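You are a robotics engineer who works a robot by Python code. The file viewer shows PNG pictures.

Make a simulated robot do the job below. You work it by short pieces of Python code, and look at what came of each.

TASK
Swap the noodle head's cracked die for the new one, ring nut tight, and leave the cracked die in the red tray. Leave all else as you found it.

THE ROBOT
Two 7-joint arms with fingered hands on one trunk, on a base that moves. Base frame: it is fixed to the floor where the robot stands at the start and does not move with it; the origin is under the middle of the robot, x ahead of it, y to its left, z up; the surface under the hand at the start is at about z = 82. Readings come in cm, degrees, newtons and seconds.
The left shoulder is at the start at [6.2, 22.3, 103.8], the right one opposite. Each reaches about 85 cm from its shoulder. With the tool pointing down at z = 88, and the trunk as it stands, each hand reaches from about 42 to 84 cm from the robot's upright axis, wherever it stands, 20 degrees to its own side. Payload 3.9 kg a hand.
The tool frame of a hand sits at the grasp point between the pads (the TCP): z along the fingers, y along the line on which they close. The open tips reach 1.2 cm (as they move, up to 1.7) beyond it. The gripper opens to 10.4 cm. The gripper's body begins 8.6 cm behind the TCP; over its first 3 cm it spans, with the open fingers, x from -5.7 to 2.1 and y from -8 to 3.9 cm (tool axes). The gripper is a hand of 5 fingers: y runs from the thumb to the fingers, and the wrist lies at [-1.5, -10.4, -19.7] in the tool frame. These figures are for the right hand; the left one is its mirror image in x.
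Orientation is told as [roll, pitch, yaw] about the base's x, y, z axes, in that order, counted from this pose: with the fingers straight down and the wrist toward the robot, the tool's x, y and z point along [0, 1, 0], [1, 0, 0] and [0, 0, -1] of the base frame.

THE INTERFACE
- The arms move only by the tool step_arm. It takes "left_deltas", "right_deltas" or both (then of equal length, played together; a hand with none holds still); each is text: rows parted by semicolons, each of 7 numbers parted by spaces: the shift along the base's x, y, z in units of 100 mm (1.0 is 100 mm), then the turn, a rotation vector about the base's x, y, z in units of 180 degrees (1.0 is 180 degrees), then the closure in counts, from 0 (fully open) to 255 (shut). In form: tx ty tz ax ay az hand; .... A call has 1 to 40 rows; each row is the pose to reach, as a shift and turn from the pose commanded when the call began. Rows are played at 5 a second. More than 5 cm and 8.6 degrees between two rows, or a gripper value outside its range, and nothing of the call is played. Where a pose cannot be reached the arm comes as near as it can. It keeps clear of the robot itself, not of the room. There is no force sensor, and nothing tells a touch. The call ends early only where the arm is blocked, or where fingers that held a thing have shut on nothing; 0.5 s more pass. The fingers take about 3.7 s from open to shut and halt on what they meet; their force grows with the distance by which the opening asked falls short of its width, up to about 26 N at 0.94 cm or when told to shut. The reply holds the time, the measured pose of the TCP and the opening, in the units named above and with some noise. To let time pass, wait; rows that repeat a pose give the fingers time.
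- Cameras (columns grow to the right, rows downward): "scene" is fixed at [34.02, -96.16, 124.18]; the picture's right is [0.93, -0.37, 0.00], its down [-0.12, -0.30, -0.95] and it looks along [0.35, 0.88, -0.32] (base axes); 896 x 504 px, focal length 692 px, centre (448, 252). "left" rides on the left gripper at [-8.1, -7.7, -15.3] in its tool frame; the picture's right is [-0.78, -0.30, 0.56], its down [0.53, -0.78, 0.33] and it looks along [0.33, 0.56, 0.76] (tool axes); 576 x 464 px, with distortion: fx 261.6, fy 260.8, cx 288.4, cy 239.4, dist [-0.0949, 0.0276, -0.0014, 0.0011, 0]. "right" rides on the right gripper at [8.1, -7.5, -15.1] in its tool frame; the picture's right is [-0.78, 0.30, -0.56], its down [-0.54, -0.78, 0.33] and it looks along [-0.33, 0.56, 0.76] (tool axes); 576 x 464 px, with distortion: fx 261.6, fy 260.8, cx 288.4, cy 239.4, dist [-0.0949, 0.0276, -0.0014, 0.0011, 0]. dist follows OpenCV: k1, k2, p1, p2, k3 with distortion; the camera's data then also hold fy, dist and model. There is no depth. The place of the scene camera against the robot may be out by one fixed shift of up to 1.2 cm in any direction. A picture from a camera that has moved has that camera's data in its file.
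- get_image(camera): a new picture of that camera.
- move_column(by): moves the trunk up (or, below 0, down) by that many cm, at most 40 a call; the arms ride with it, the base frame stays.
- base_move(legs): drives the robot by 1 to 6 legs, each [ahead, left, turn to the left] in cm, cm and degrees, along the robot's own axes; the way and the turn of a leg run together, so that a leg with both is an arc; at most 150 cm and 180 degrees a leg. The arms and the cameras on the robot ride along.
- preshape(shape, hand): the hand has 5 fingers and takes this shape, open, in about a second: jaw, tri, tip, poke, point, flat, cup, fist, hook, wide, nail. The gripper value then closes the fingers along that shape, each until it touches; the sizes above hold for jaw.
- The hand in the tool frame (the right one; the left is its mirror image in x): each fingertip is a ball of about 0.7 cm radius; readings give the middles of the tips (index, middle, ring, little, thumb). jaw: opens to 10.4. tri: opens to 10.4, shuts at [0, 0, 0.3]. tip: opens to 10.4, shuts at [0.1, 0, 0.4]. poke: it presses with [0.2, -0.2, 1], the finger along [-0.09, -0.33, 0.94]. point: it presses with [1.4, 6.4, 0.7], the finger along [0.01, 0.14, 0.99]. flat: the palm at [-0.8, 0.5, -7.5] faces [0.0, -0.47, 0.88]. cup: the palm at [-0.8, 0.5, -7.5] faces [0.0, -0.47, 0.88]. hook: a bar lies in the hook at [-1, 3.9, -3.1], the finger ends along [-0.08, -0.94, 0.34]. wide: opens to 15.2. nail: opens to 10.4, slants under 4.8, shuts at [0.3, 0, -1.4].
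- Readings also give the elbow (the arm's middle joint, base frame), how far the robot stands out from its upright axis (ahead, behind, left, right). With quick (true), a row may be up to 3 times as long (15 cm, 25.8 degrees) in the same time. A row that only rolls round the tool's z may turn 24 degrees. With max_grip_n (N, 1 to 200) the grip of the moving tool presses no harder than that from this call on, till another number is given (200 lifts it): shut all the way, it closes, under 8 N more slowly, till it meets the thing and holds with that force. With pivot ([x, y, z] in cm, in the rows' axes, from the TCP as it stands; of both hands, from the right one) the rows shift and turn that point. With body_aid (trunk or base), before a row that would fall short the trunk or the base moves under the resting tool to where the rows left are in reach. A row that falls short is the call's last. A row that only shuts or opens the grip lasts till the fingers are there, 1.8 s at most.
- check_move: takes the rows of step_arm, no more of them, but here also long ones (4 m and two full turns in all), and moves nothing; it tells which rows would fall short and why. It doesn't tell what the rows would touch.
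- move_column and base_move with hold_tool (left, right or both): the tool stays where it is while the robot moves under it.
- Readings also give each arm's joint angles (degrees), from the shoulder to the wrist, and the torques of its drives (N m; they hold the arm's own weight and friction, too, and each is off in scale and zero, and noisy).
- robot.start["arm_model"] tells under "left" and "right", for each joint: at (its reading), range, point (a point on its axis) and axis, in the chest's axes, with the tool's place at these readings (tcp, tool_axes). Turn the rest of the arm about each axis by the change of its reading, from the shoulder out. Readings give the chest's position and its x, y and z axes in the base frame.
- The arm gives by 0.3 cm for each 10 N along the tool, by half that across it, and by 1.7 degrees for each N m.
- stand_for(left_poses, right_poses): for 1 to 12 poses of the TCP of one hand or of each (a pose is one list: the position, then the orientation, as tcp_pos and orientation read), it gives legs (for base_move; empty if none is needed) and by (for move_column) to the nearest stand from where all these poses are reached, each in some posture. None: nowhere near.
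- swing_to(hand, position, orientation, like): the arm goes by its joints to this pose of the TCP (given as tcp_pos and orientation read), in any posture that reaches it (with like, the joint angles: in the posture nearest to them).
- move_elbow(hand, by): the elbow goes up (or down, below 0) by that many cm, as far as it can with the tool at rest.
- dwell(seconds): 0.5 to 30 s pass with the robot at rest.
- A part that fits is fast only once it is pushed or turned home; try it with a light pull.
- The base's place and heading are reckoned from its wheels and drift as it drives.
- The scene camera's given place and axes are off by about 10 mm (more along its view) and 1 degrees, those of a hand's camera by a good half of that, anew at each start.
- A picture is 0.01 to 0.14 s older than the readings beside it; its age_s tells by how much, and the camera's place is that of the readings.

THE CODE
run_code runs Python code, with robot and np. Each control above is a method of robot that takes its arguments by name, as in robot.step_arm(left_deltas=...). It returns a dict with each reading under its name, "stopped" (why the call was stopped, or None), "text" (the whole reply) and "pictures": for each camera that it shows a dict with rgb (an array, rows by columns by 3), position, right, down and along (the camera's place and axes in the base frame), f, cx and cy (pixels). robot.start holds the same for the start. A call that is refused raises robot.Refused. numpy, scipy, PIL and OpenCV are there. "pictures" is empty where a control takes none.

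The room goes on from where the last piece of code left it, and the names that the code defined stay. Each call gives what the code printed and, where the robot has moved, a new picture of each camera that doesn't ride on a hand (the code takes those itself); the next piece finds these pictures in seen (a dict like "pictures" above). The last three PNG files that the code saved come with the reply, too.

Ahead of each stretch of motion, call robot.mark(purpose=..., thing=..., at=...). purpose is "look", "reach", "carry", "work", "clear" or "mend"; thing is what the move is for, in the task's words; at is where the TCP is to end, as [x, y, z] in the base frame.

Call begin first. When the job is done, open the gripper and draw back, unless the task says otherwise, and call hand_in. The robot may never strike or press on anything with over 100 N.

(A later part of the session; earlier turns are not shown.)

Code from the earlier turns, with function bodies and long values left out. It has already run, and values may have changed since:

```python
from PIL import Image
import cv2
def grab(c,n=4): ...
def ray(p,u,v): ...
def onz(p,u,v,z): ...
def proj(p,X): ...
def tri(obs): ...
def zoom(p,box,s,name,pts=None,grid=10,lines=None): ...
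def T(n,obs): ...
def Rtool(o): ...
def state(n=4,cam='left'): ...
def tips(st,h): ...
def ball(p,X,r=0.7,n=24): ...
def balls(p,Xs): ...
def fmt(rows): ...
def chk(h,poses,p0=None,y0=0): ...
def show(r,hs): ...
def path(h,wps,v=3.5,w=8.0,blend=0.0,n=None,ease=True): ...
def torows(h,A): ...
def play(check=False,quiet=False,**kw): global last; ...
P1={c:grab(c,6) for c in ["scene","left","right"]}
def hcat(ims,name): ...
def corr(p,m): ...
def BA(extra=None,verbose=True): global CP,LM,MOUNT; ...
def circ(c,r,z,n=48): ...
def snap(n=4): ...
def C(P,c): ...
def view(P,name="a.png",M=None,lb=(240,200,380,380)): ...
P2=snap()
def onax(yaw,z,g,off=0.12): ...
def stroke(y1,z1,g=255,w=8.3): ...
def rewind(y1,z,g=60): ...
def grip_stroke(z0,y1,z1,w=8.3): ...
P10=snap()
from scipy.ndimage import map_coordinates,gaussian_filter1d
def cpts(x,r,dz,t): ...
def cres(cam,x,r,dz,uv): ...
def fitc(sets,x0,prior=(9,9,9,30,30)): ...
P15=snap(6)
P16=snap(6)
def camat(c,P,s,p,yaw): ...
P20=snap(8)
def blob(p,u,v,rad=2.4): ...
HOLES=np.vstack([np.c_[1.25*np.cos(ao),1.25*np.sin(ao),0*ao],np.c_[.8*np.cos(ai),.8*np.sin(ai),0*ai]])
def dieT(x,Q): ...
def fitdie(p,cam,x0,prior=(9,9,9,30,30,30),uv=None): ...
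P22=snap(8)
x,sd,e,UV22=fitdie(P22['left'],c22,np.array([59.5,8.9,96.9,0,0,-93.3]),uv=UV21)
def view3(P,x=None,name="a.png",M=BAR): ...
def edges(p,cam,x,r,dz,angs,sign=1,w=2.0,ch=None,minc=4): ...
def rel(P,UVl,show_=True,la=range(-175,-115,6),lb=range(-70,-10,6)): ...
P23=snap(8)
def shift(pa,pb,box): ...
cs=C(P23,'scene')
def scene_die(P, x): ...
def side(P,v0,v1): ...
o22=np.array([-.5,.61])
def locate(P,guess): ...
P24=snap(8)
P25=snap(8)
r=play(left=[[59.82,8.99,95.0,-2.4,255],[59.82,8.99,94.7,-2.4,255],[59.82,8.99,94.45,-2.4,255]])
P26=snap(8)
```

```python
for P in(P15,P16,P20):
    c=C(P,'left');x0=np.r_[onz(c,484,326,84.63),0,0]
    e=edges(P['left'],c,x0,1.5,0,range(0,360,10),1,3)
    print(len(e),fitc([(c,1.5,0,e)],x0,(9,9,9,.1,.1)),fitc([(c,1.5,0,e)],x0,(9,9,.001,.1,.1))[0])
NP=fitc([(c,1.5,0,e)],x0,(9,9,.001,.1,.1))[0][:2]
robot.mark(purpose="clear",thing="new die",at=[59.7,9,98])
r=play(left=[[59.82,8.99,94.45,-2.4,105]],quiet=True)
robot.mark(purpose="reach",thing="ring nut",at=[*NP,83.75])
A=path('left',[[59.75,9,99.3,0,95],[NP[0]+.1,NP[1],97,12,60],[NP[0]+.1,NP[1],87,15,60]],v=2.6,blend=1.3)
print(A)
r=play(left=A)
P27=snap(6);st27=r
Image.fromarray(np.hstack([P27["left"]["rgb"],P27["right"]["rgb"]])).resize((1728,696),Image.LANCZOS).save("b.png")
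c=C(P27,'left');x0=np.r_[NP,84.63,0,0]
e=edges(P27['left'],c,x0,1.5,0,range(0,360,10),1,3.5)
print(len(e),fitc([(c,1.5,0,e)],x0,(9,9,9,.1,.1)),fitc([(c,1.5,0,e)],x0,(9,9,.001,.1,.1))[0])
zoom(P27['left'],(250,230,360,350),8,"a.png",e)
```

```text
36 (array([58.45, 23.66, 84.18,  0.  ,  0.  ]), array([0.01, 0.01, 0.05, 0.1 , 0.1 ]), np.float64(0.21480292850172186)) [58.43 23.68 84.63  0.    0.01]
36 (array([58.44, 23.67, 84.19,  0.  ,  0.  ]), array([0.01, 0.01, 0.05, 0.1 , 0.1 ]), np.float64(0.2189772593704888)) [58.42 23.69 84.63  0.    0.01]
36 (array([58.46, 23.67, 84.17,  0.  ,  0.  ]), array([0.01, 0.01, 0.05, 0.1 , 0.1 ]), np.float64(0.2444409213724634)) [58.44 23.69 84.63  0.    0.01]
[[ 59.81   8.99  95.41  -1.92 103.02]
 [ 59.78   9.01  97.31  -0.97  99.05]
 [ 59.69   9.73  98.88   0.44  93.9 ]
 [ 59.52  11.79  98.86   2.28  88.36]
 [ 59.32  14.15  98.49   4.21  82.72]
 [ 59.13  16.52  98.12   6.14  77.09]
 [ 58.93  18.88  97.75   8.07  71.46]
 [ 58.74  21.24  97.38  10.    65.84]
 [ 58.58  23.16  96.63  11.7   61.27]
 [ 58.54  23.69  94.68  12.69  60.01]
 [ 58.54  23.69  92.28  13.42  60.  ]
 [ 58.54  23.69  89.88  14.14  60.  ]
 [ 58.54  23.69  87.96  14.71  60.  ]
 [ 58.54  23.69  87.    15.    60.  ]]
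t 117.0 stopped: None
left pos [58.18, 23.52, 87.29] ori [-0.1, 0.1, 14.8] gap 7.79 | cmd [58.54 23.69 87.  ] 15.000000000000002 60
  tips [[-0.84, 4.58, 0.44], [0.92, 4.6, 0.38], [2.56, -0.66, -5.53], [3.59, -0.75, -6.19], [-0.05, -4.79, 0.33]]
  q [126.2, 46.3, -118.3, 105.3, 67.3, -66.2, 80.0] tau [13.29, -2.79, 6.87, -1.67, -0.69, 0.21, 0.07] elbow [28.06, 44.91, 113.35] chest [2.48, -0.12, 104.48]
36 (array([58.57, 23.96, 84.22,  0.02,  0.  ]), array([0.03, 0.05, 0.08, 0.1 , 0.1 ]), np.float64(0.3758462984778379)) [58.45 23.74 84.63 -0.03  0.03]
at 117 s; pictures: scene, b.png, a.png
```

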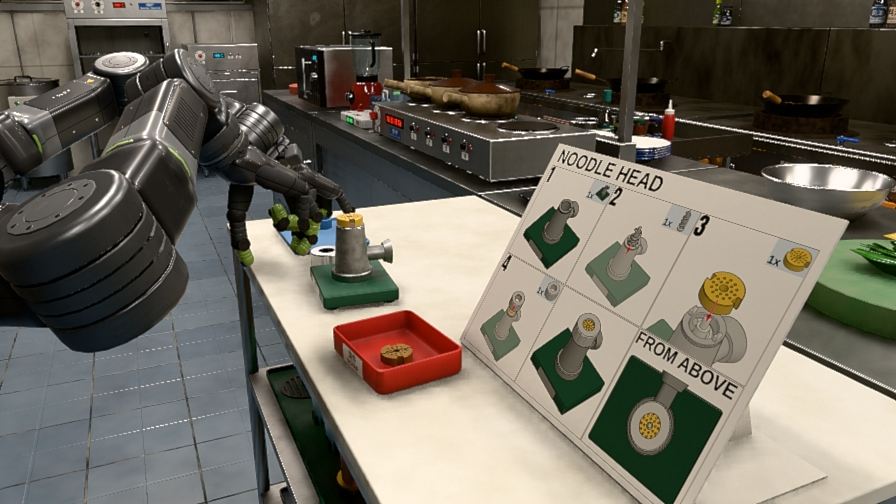

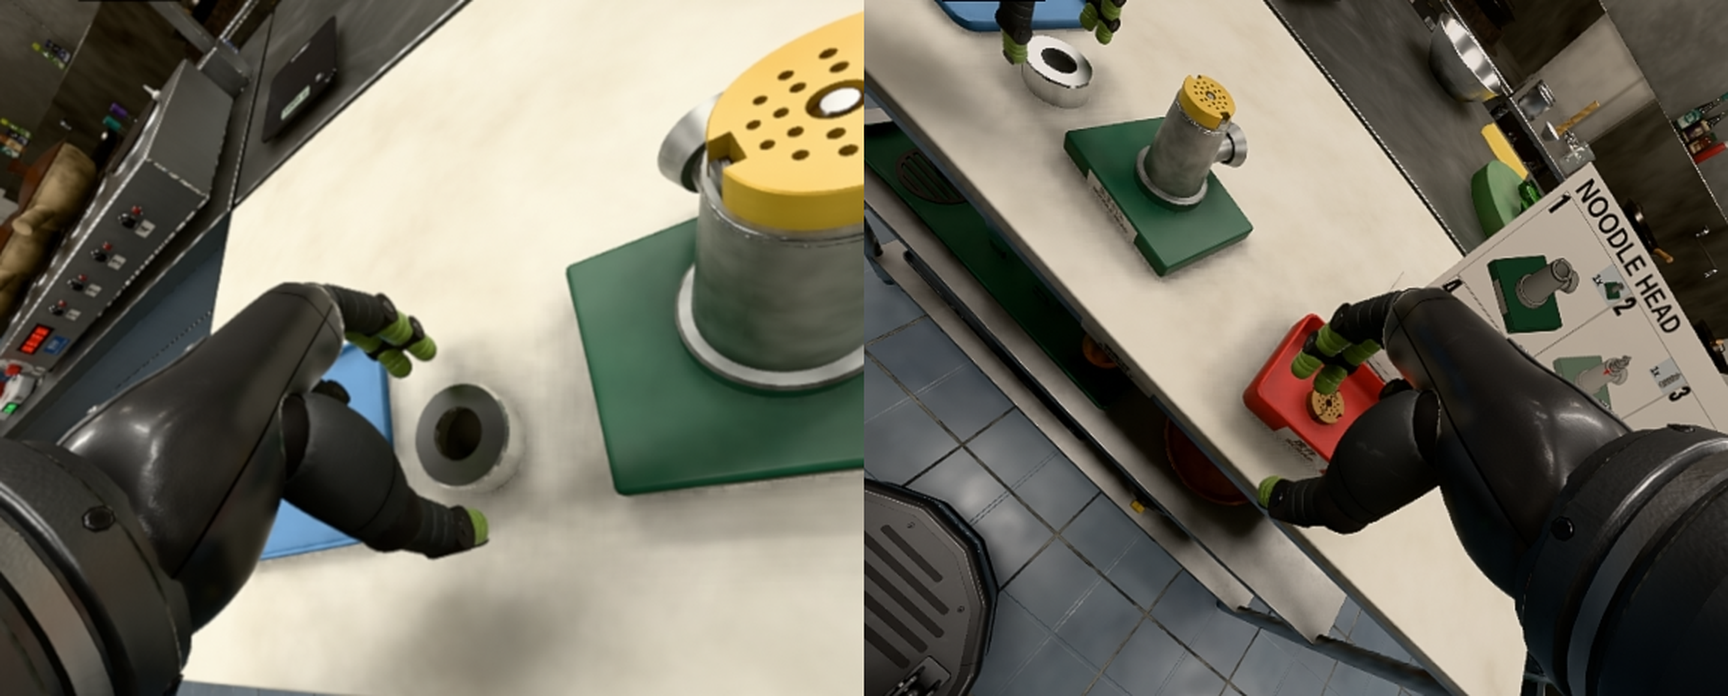

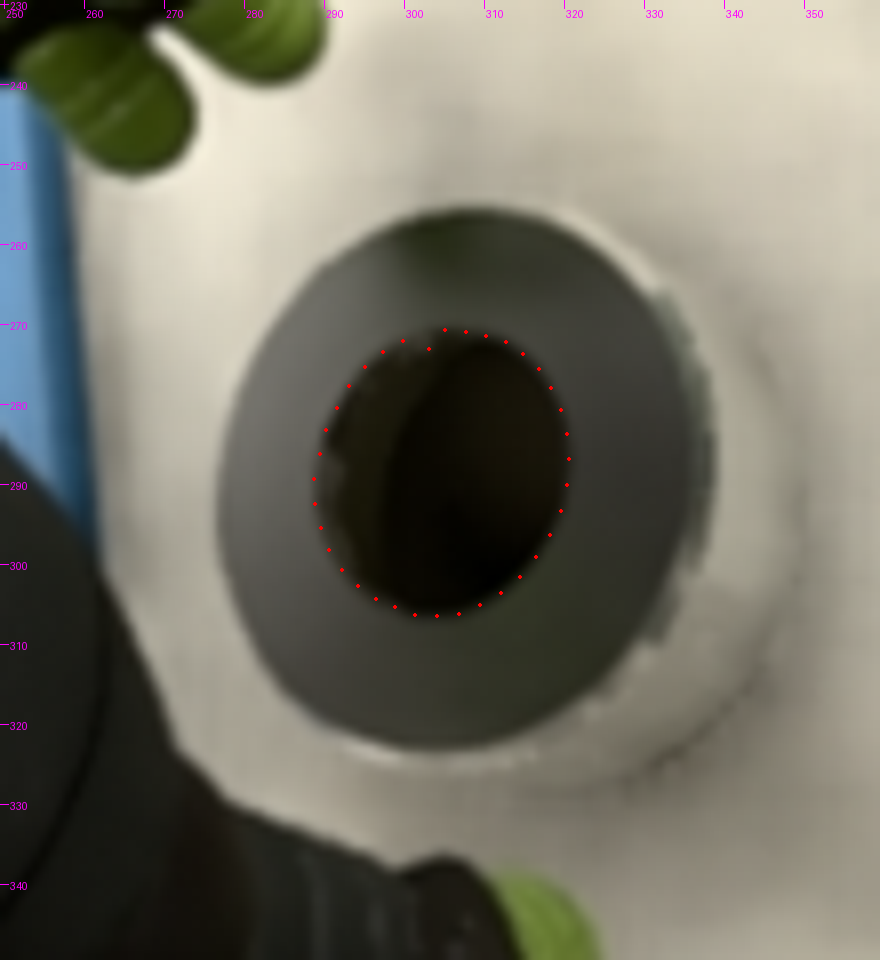

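```python
A=[[58.58,23.74,86.2,15,63],[58.62,23.8,85.0,15,68],[58.65,23.83,84.0,15,73],[58.65,23.83,83.55,15,76],[58.65,23.83,83.55,15,255]]
r=play(left=A,max_grip_n=14)
P28=snap(6);st28=r
def nutfit(P,x0,prior=(9,9,9,10,10),name="a.png"):
    c=C(P,'left');x=np.array(x0,float)
    for w in(4,2):
        e1=edges(P['left'],c,x,1.47,0,range(0,360,8),0,w,minc=2)
        e2=edges(P['left'],c,x,2.8,0,range(0,360,6),0,w,minc=3)
        e2=e2[~((e2[:,1]>312)|((e2[:,0]<270)&(e2[:,1]>278)))]
        x,sd,e=fitc([(c,1.47,0,e1),(c,2.8,0,e2)],np.array(x0,float),prior)
    print('nut',x,sd,e)
    return x,zoom(P['left'],(240,228,345,338),8,None,np.vstack([e1,e2,proj(c,cpts(x,2.92,-2.45,np.linspace(0,6.28,40)))]))
x,im=nutfit(P28,[58.4,23.7,84.63,0,0]);im.save("a.png")
```

```text
t 119.8 stopped: None
left pos [58.42, 23.93, 83.57] ori [-0.1, 0.0, 14.8] gap 5.02 | cmd [58.65 23.83 83.55] 15.0 255
  tips [[-0.95, 3.34, 0.44], [1.0, 3.16, 0.45], [2.5, -0.79, -6.05], [3.57, -0.75, -6.73], [0.0, -3.35, 0.29]]
  q [121.8, 46.4, -119.2, 105.2, 62.4, -63.9, 82.9] tau [13.92, -1.97, 6.52, -1.18, -0.56, 0.11, 0.07] elbow [28.79, 44.97, 111.65] chest [2.49, -0.12, 104.48]
nut [58.33 23.67 84.46  0.17 -1.04] [0.02 0.03 0.05 0.44 0.44] 0.21750046963048036
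at 120 s; pictures: scene, a.png
```

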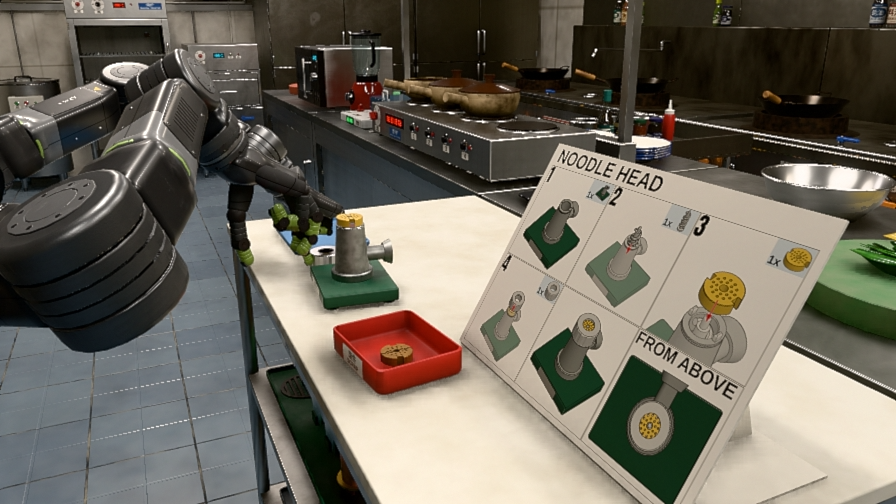

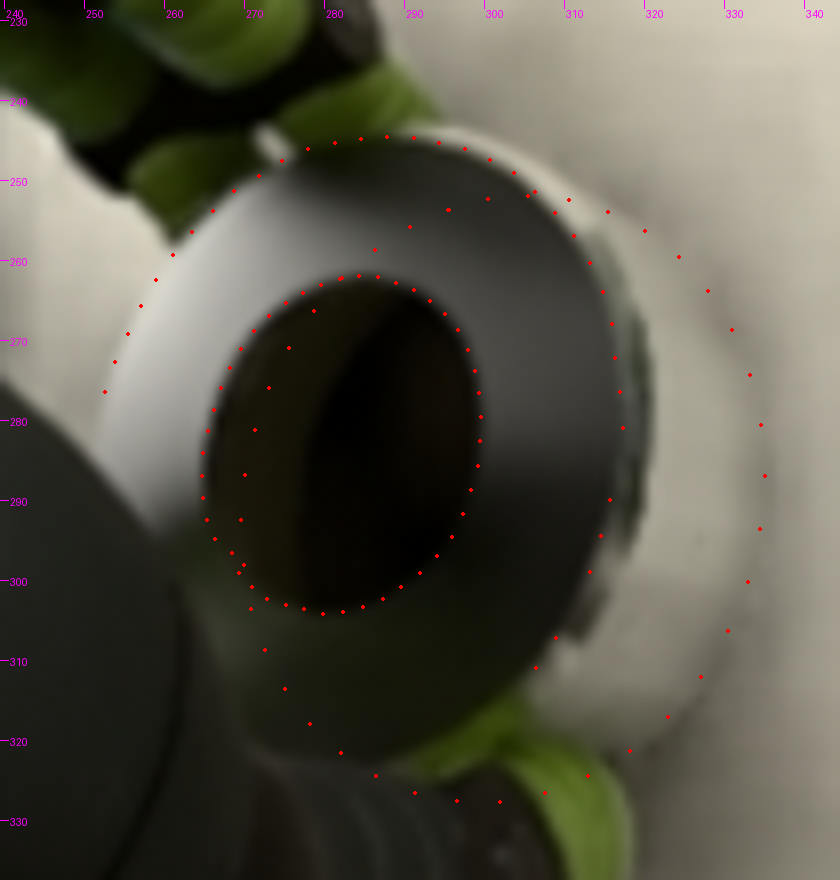

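```python
robot.mark(purpose="carry",thing="ring nut",at=[59.55,8.9,94.7])
A=path('left',[[58.65,23.83,87,15,255],[59,19,99.3,52,255],[59.5,8.92,99.2,85,255],[59.5,8.92,96.8,90,255]],v=2.4,w=7.5,blend=1.2)
play(check=True,left=A)
r=play(left=A)
P29=snap(8);st29=r
x,im=nutfit(P29,[*(np.array(r['left_tcp_pos'])+[.1,0,.9]),0,0]);im.save("a.png")
def view4(P,x=None,name="b.png"):
    M=None
    if x is not None:
        t=np.linspace(0,6.28,36);M=np.vstack([cpts(x,2.92,-2.45,t),cpts(x,2.85,-.03,t),cpts(x,1.47,0,t[::2]),circ([59.6,8.95],2.1,93.45,24)])
    hcat([zoom(P['scene'],(320,180,380,245),13,None,None if M is None else proj(cs,M)),zoom(P['right'],(195,15,280,105),10,None,None if M is None else proj(C(P22,'right'),M)+o22+shift(P22['right'],P['right'],(175,100,262,150)))],name)
view4(P29,x)
```

```text
every row is in reach
left fingertips at the last pose, as now bent (base frame): [[60.2, 12.2, 96.5], [58.4, 12.1, 96.5], [56.8, 8.2, 103.0], [55.7, 8.2, 103.6], [59.3, 5.5, 96.6]]
t 123.8 stopped: None
left pos [59.23, 8.85, 96.68] ori [-0.1, -0.2, 89.9] gap 4.96 | cmd [59.5   8.92 96.8 ] 90.0 255
  tips [[-0.95, 3.34, 0.44], [1.0, 3.16, 0.45], [2.49, -0.36, -6.7], [3.72, -0.51, -7.05], [0.0, -3.35, 0.29]]
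  q [125.0, -0.4, -112.1, 54.1, 96.6, -115.0, 133.6] tau [17.38, 2.15, 4.1, -2.57, -0.67, -0.62, 0.08] elbow [36.15, 20.01, 116.84] chest [2.58, -0.18, 104.53]
nut [59.57  8.49 98.25 -2.16  0.03] [0.03 0.03 0.06 0.53 0.53] 0.5175955162933658
at 124 s; pictures: scene, a.png, b.png
```

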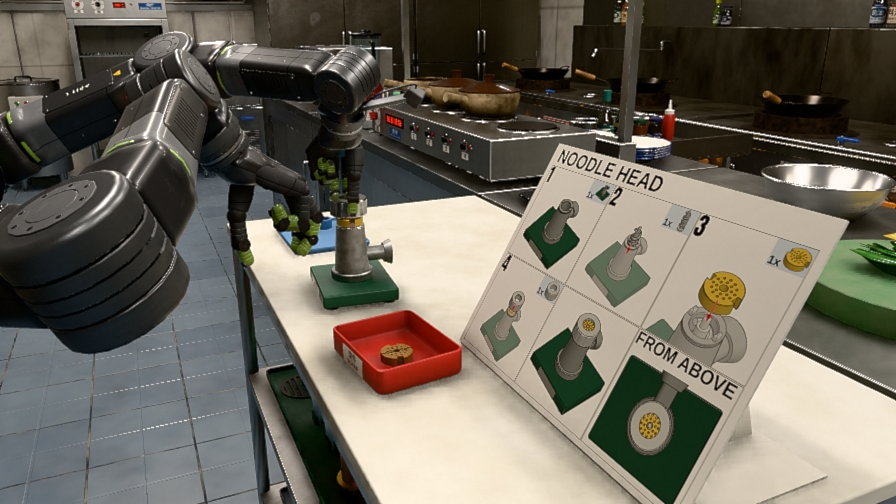

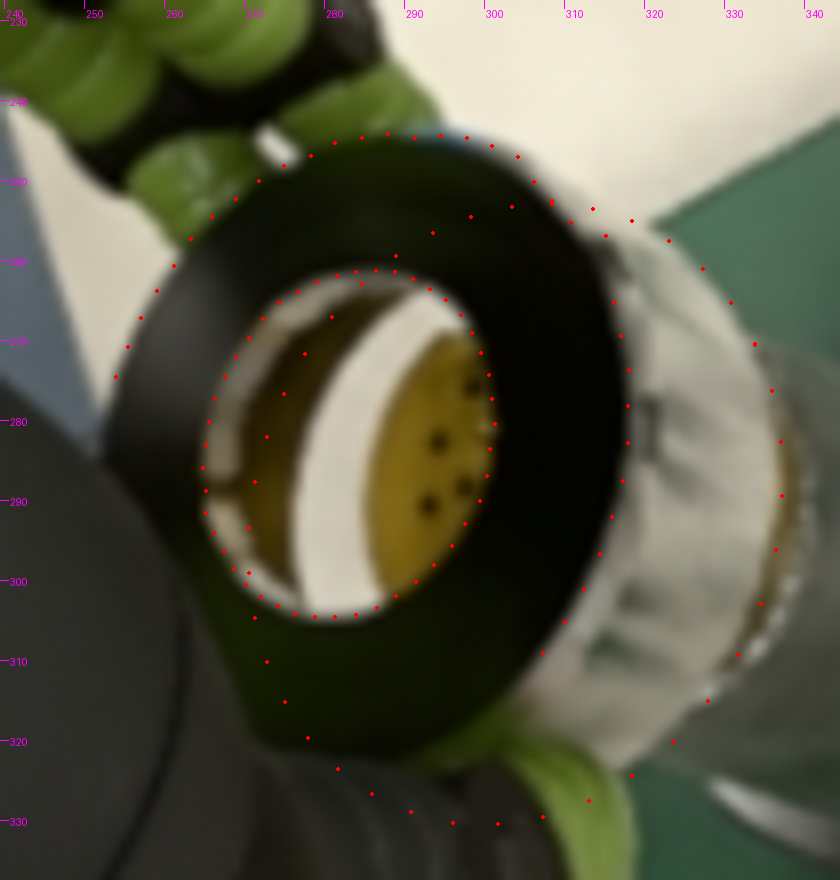

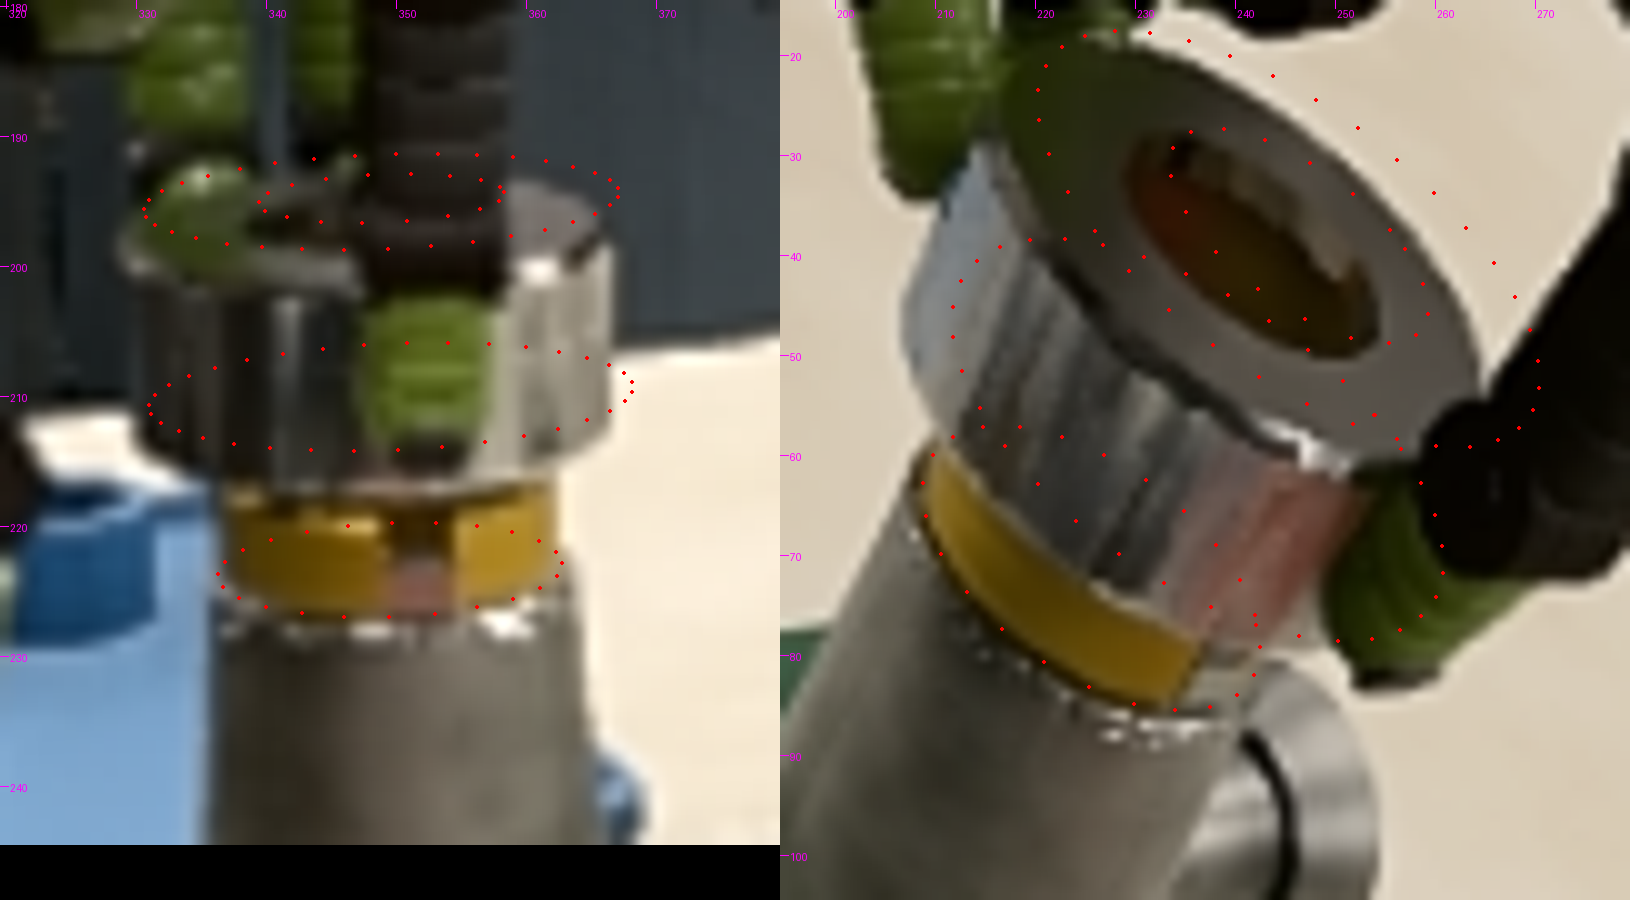

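```python
def nutfit2(P,x0,rt=2.9):
    cr=C(P22,'right');o=o22+shift(P22['right'],P['right'],(175,100,262,150));cr=dict(cr);cr['cx']+=o[0];cr['cy']+=o[1]
    x=np.array(x0,float)
    for w in(2.5,1.5):
        e1=edges(P['right'],cr,x,1.49,0,range(150,330,8),1,w,minc=2)
        e2=edges(P['right'],cr,x,2.88,-.04,range(-30,95,6),1,w,minc=10)
        e3=edges(P['right'],cr,x,2.88,-2.48,list(range(135,265,6)),0,w,minc=6)
        e4=edges(P['scene'],cs,x,2.88,-2.48,list(range(175,215,5))+list(range(305,345,5)),1,w,minc=6)
        e5=edges(P['scene'],cs,x,2.88,-.04,list(range(-10,35,5)),0,w,minc=6)
        sets=[s for s in[(cr,1.49,0,e1),(cr,2.88,-.04,e2),(cr,2.88,-2.48,e3),(cs,2.88,-2.48,e4),(cs,2.88,-.04,e5)] if len(s[3])]
        x,sd,e=fitc(sets,x*[1,1,1,0,0],(9,9,9,3,3))
    print('nut',x,sd,e,'bottom centre',cpts(x,0,-2.5,np.zeros(1)))
    return x
x=nutfit2(P29,[59.4,8.8,97.7,0,0]);view4(P29,x)
c=C(P29,'left')
print('die holes seen',[onz(c,*blob(P29['left'],u,v),94.65) for u,v in[(294.3,282.5),(293,290.5),(297.7,288.3)]])
print(dieT(np.array([59.6,8.95,94.65,0,0,-93]),HOLES)[[2,3,4,5,14,15]])
print('hole left cam',onz(c,282.6,282.8,x[2]))
```

```text
nut [59.43  8.83 97.81  0.16  0.81] [0.03 0.02 0.02 0.34 0.27] 0.3804686697929238 bottom centre [[59.4   8.84 95.31]]
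die holes seen [array([58.69,  9.79, 94.65]), array([58.34,  9.23, 94.65]), array([59.2 ,  8.88, 94.65])]
[[58.67  8.11 94.65]
 [58.38  8.69 94.65]
 [58.41  9.34 94.65]
 [58.76  9.88 94.65]
 [58.85  8.68 94.65]
 [58.88  9.29 94.65]]
hole left cam [59.38  8.68 97.81]
at 124 s; pictures: b.png
```

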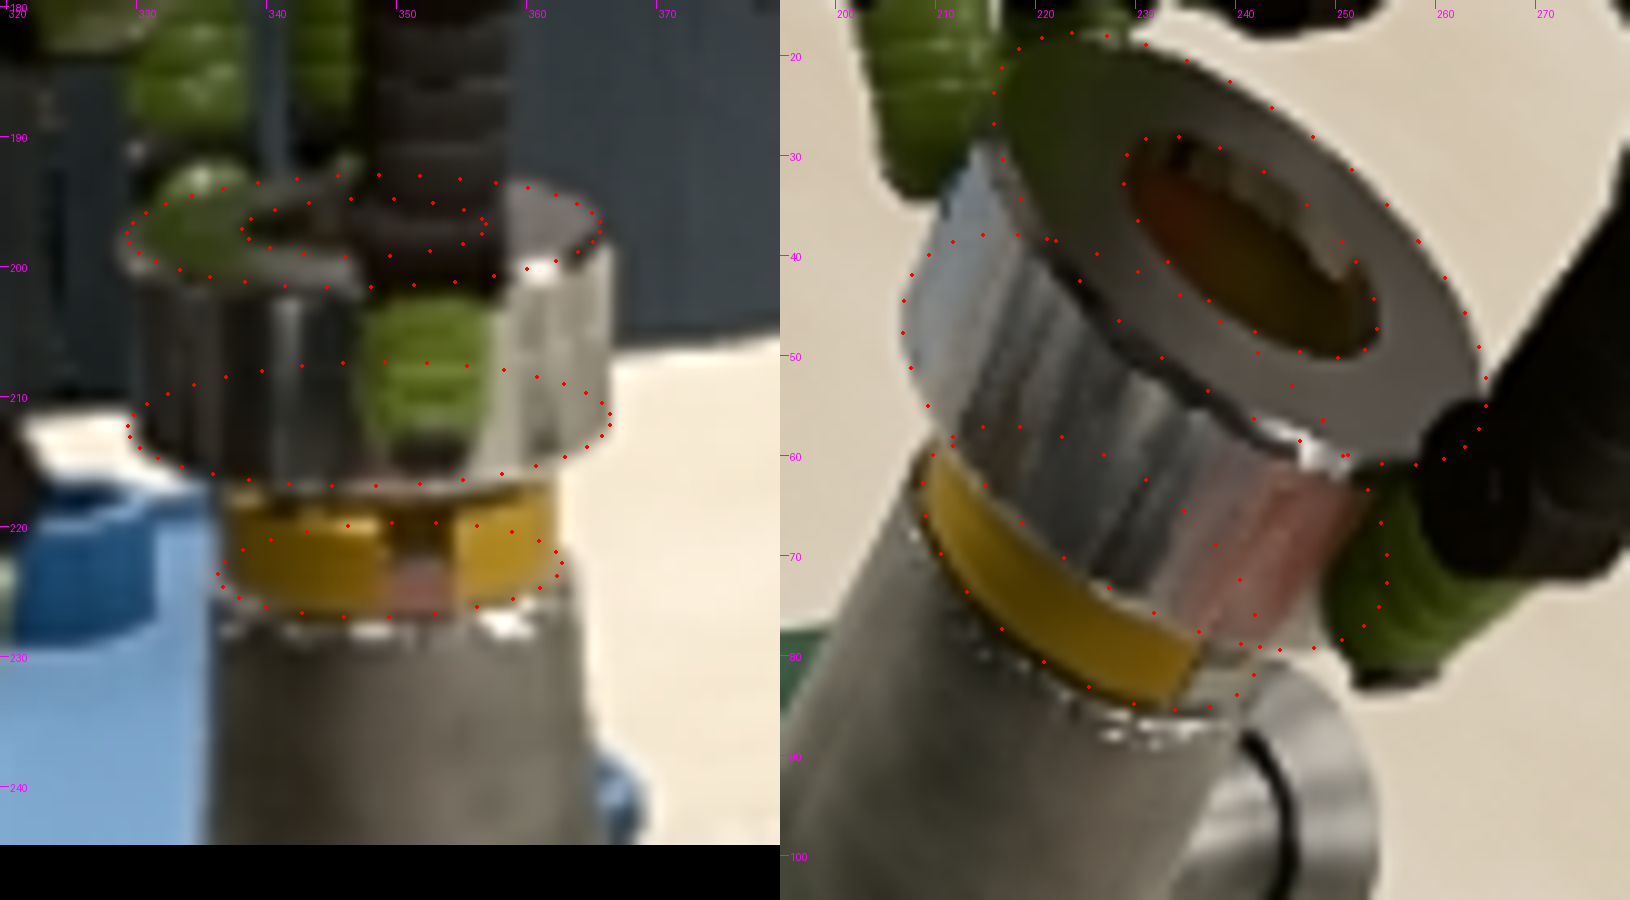

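```python
r=play(left=[[59.66,9.05,96.55,90,255],[59.66,9.05,96.1,90,255],[59.66,9.05,95.6,90,255],[59.66,9.05,95.2,90,255]])
P30=snap(8);st30=r
x=nutfit2(P30,[59.6,8.95,96.25,0,0]);view4(P30,x)
```

```text
t 125.0 stopped: None
left pos [59.38, 9.1, 95.34] ori [-0.1, -0.1, 89.7] gap 4.96 | cmd [59.66  9.05 95.2 ] 90.0 255
  tips [[-0.95, 3.34, 0.44], [1.0, 3.16, 0.45], [2.49, -0.36, -6.7], [3.72, -0.51, -7.05], [0.0, -3.35, 0.29]]
  q [124.7, 0.1, -113.9, 55.7, 97.5, -113.0, 134.7] tau [17.69, 2.13, 4.23, -3.19, -0.59, -0.75, 0.07] elbow [36.2, 20.49, 116.53] chest [2.69, -0.08, 104.55]
nut [59.66  9.15 96.19  0.43  0.61] [0.03 0.03 0.02 0.36 0.32] 0.41443192596190476 bottom centre [[59.63  9.17 93.69]]
at 125 s; pictures: scene, b.png
```

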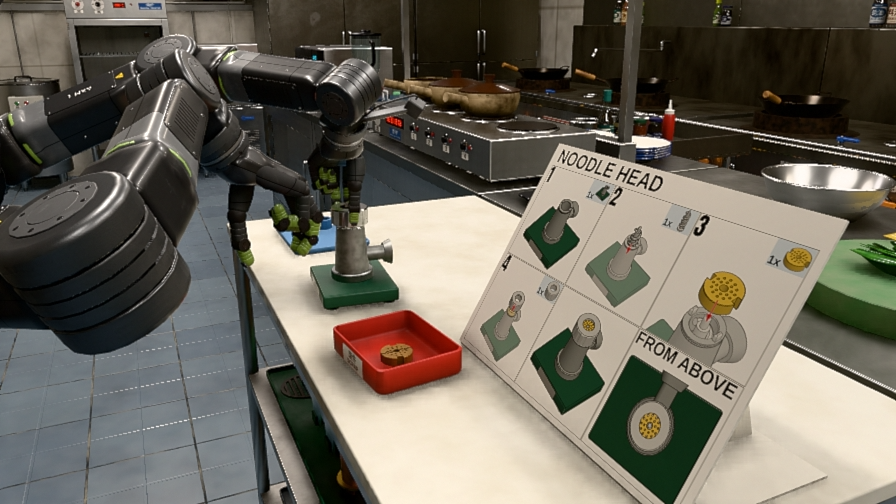

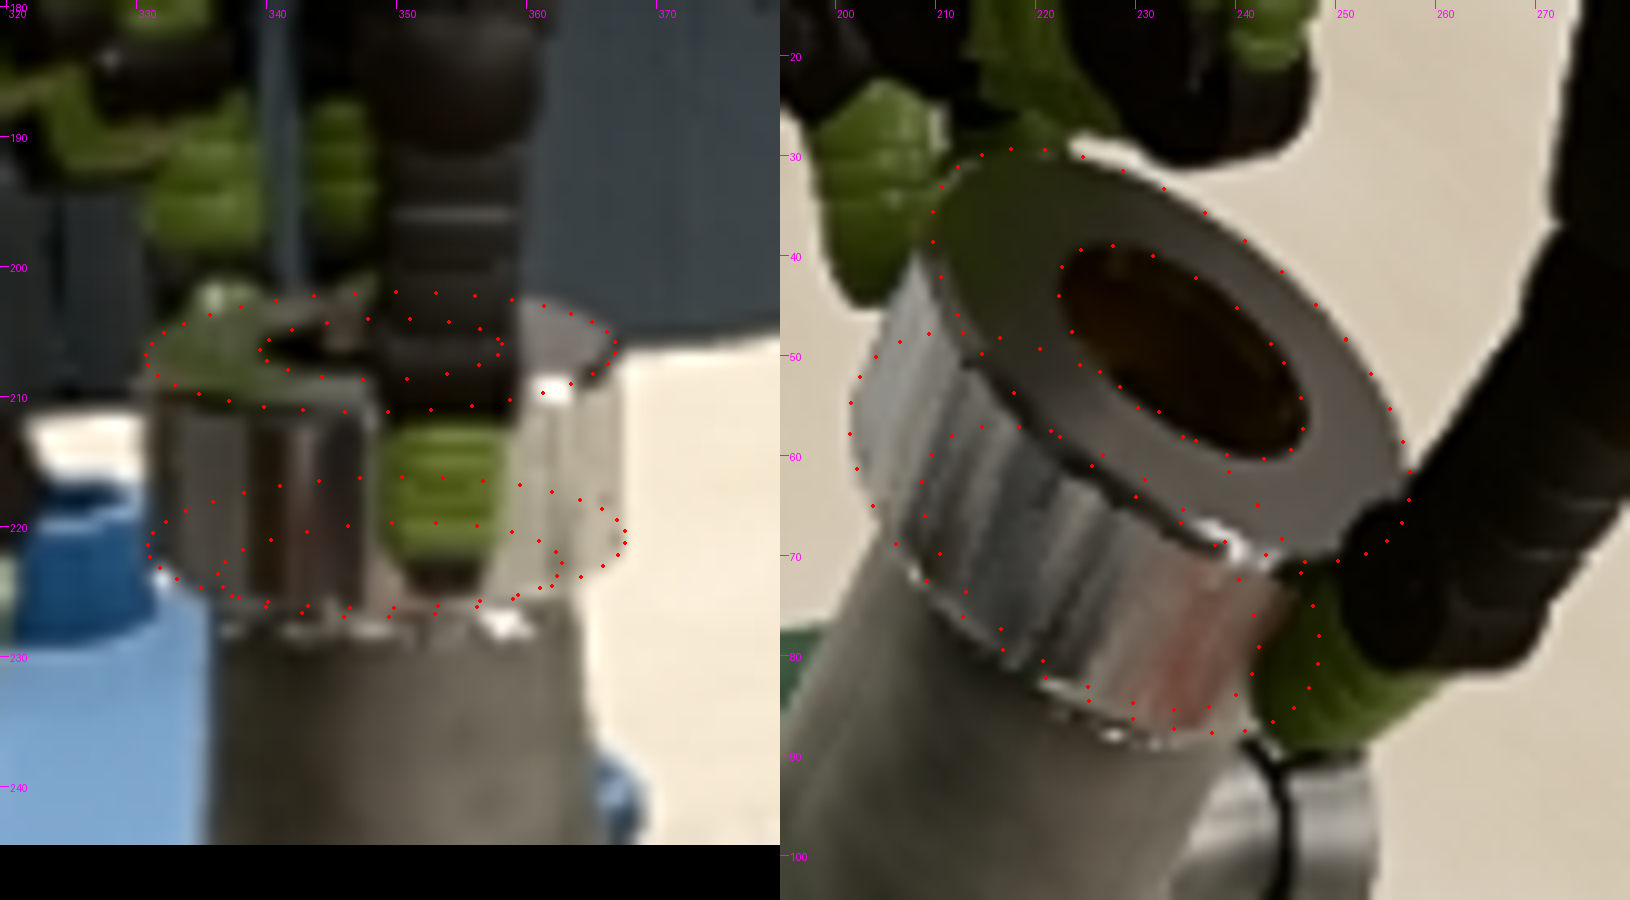

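```python
r=play(left=[[59.63,8.9,95.1,90,255],[59.63,8.9,94.85,90,255],[59.63,8.9,94.65,90,255],[59.63,8.9,94.45,90,255]])
P31=snap(8);st31=r
x=nutfit2(P31,[59.6,8.95,95.65,0,0]);view4(P31,x)
hcat([zoom(P['scene'],(325,200,375,250),11,None) for P in (P1,P10,P31)],"a.png")
```

```text
t 126.2 stopped: None
left pos [59.45, 8.92, 94.62] ori [-0.1, -0.1, 89.9] gap 4.96 | cmd [59.63  8.9  94.45] 90.0 255
  tips [[-0.95, 3.34, 0.44], [1.0, 3.16, 0.45], [2.49, -0.36, -6.7], [3.72, -0.51, -7.05], [0.0, -3.35, 0.29]]
  q [123.9, -0.1, -113.8, 55.6, 97.2, -112.7, 135.2] tau [15.17, 1.49, 3.45, -2.74, -0.62, -0.3, 0.06] elbow [36.8, 20.44, 115.8] chest [2.62, -0.17, 104.42]
nut [59.62  8.99 95.59 -0.72 -0.88] [0.03 0.03 0.02 0.44 0.41] 0.4354813265225662 bottom centre [[59.65  8.96 93.09]]
at 126 s; pictures: scene, b.png, a.png
```

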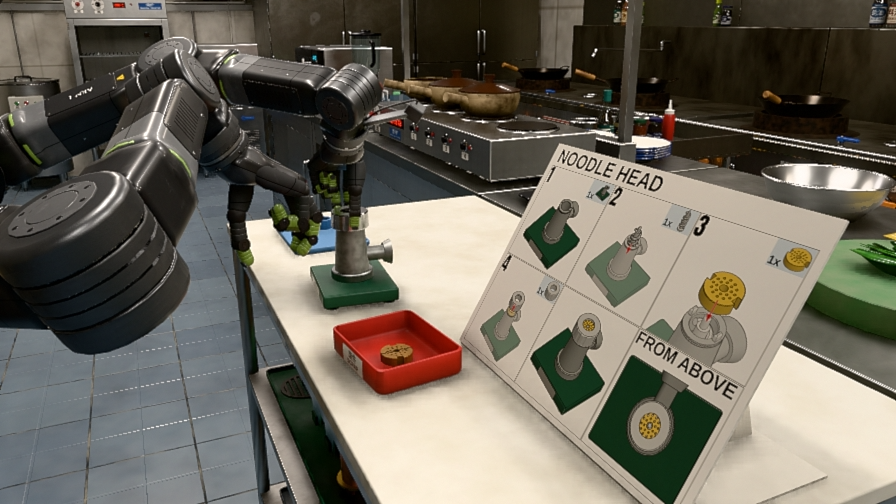

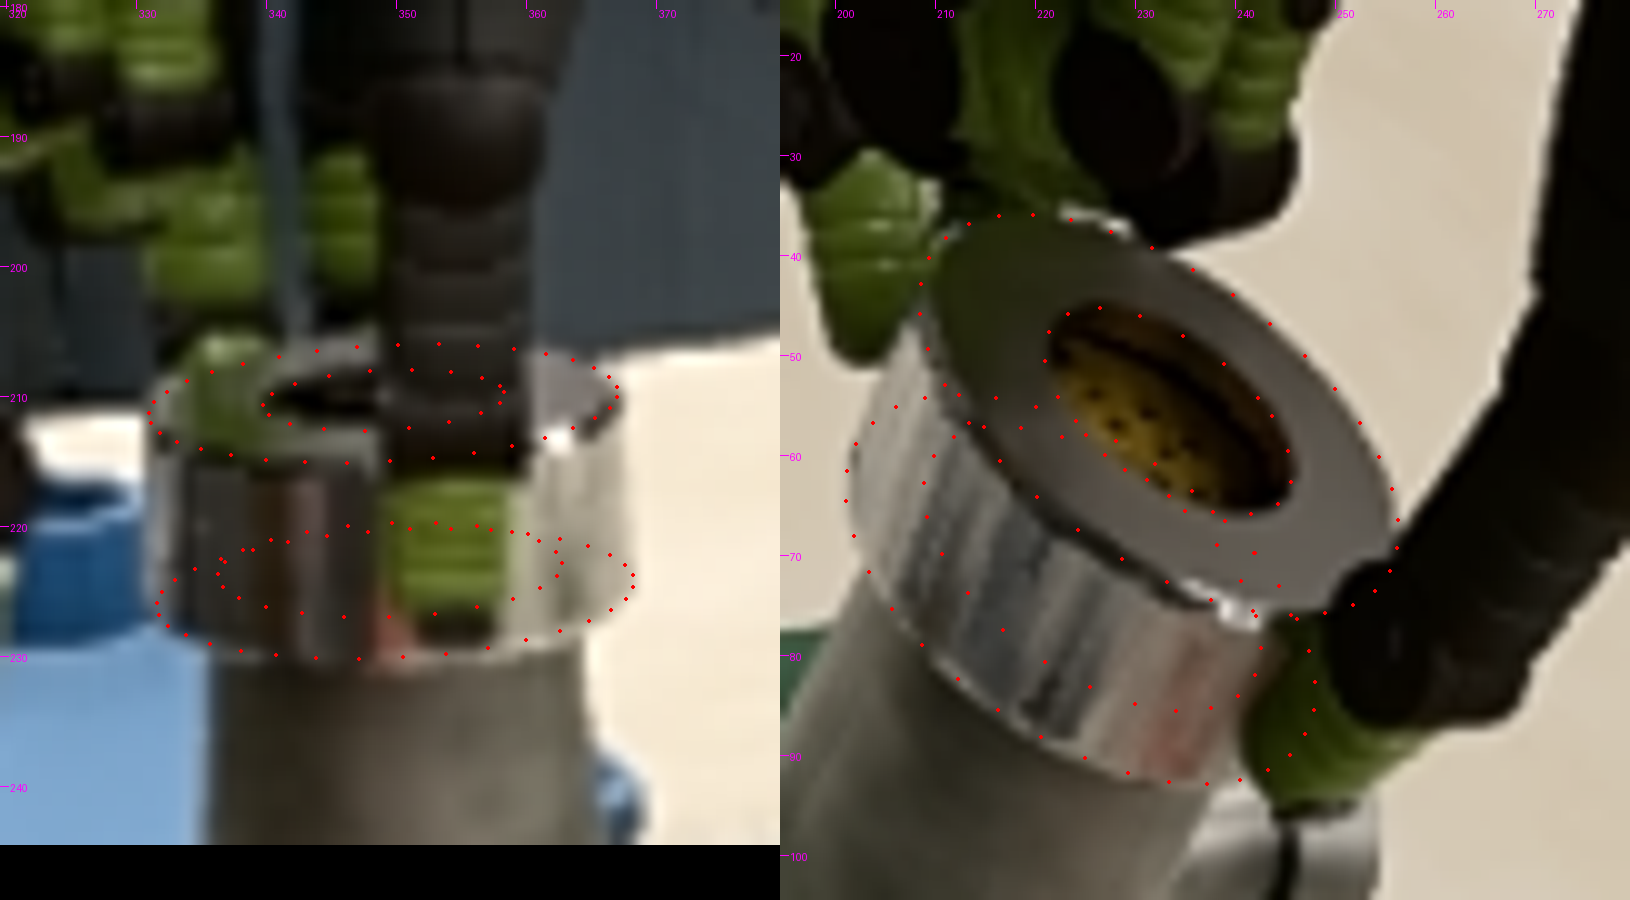

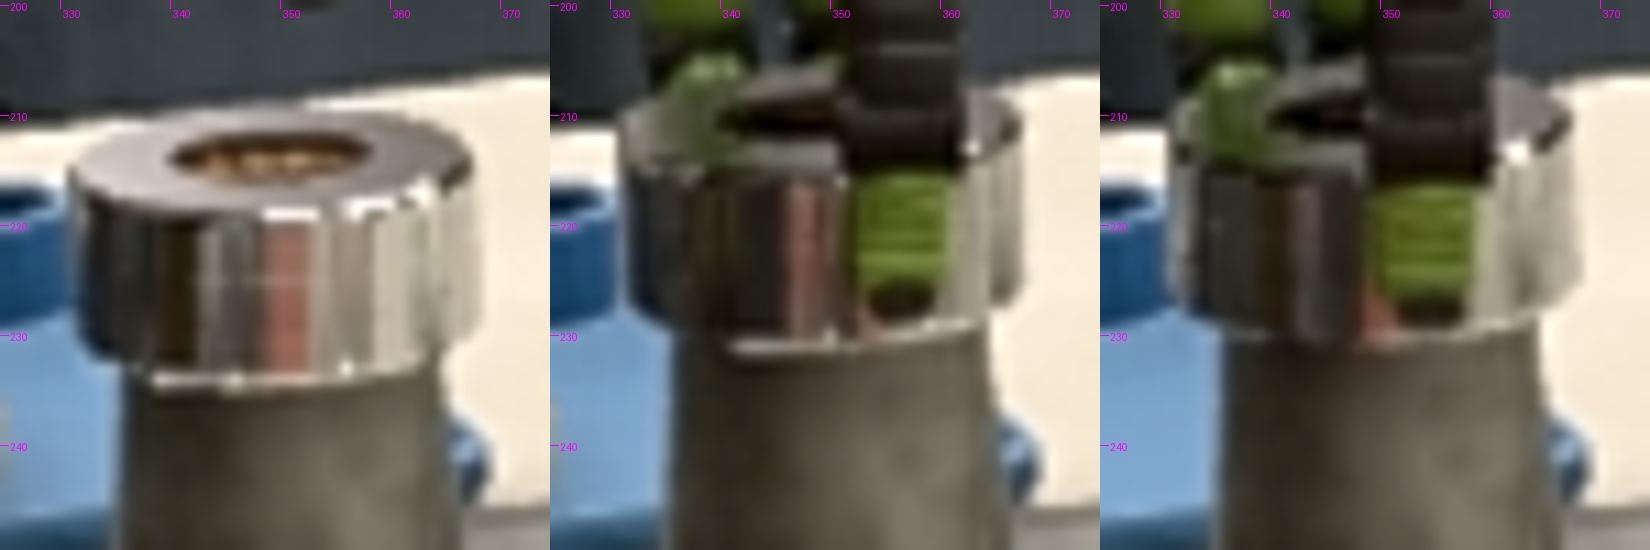

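```python
robot.mark(purpose="work",thing="ring nut",at=[59.6,8.95,94.1])
AXc=np.array([59.72,8.97])
n=26;wt=np.ones(n);wt[0]=wt[-1]=.4;wt[1]=wt[-2]=.8;A=[]
for t in np.cumsum(wt)/wt.sum():
    yw=90-200*t;a=np.radians(yw)
    A.append([AXc[0]-.1*np.sin(a),AXc[1]+.1*np.cos(a)-.07*max(0,1-4*t),94.42-.16*t,yw,255])
r=play(left=A)
P32=snap(8);st32=r
hcat([zoom(P['scene'],(325,200,375,250),11,None) for P in (P2,P31,P32)],"a.png")
hcat([zoom(P32['left'],(245,230,345,340),7,None),zoom(P32['right'],(190,25,275,110),9,None)],"b.png")
```

```text
t 131.8 stopped: None
left pos [59.62, 8.79, 94.55] ori [0.4, -0.2, -110.4] gap 4.97 | cmd [59.81  8.94 94.26] -110.0 255
  tips [[-0.91, 3.14, 0.36], [1.0, 3.16, 0.45], [2.49, -0.36, -6.7], [3.72, -0.51, -7.05], [0.0, -3.35, 0.29]]
  q [107.7, 18.9, -81.8, 48.0, 124.6, -94.1, -75.6] tau [16.73, -0.31, 3.84, 0.77, 0.6, -0.5, 0.1] elbow [37.51, 31.36, 108.15] chest [2.66, -0.12, 104.46]
at 132 s; pictures: scene, a.png, b.png
```

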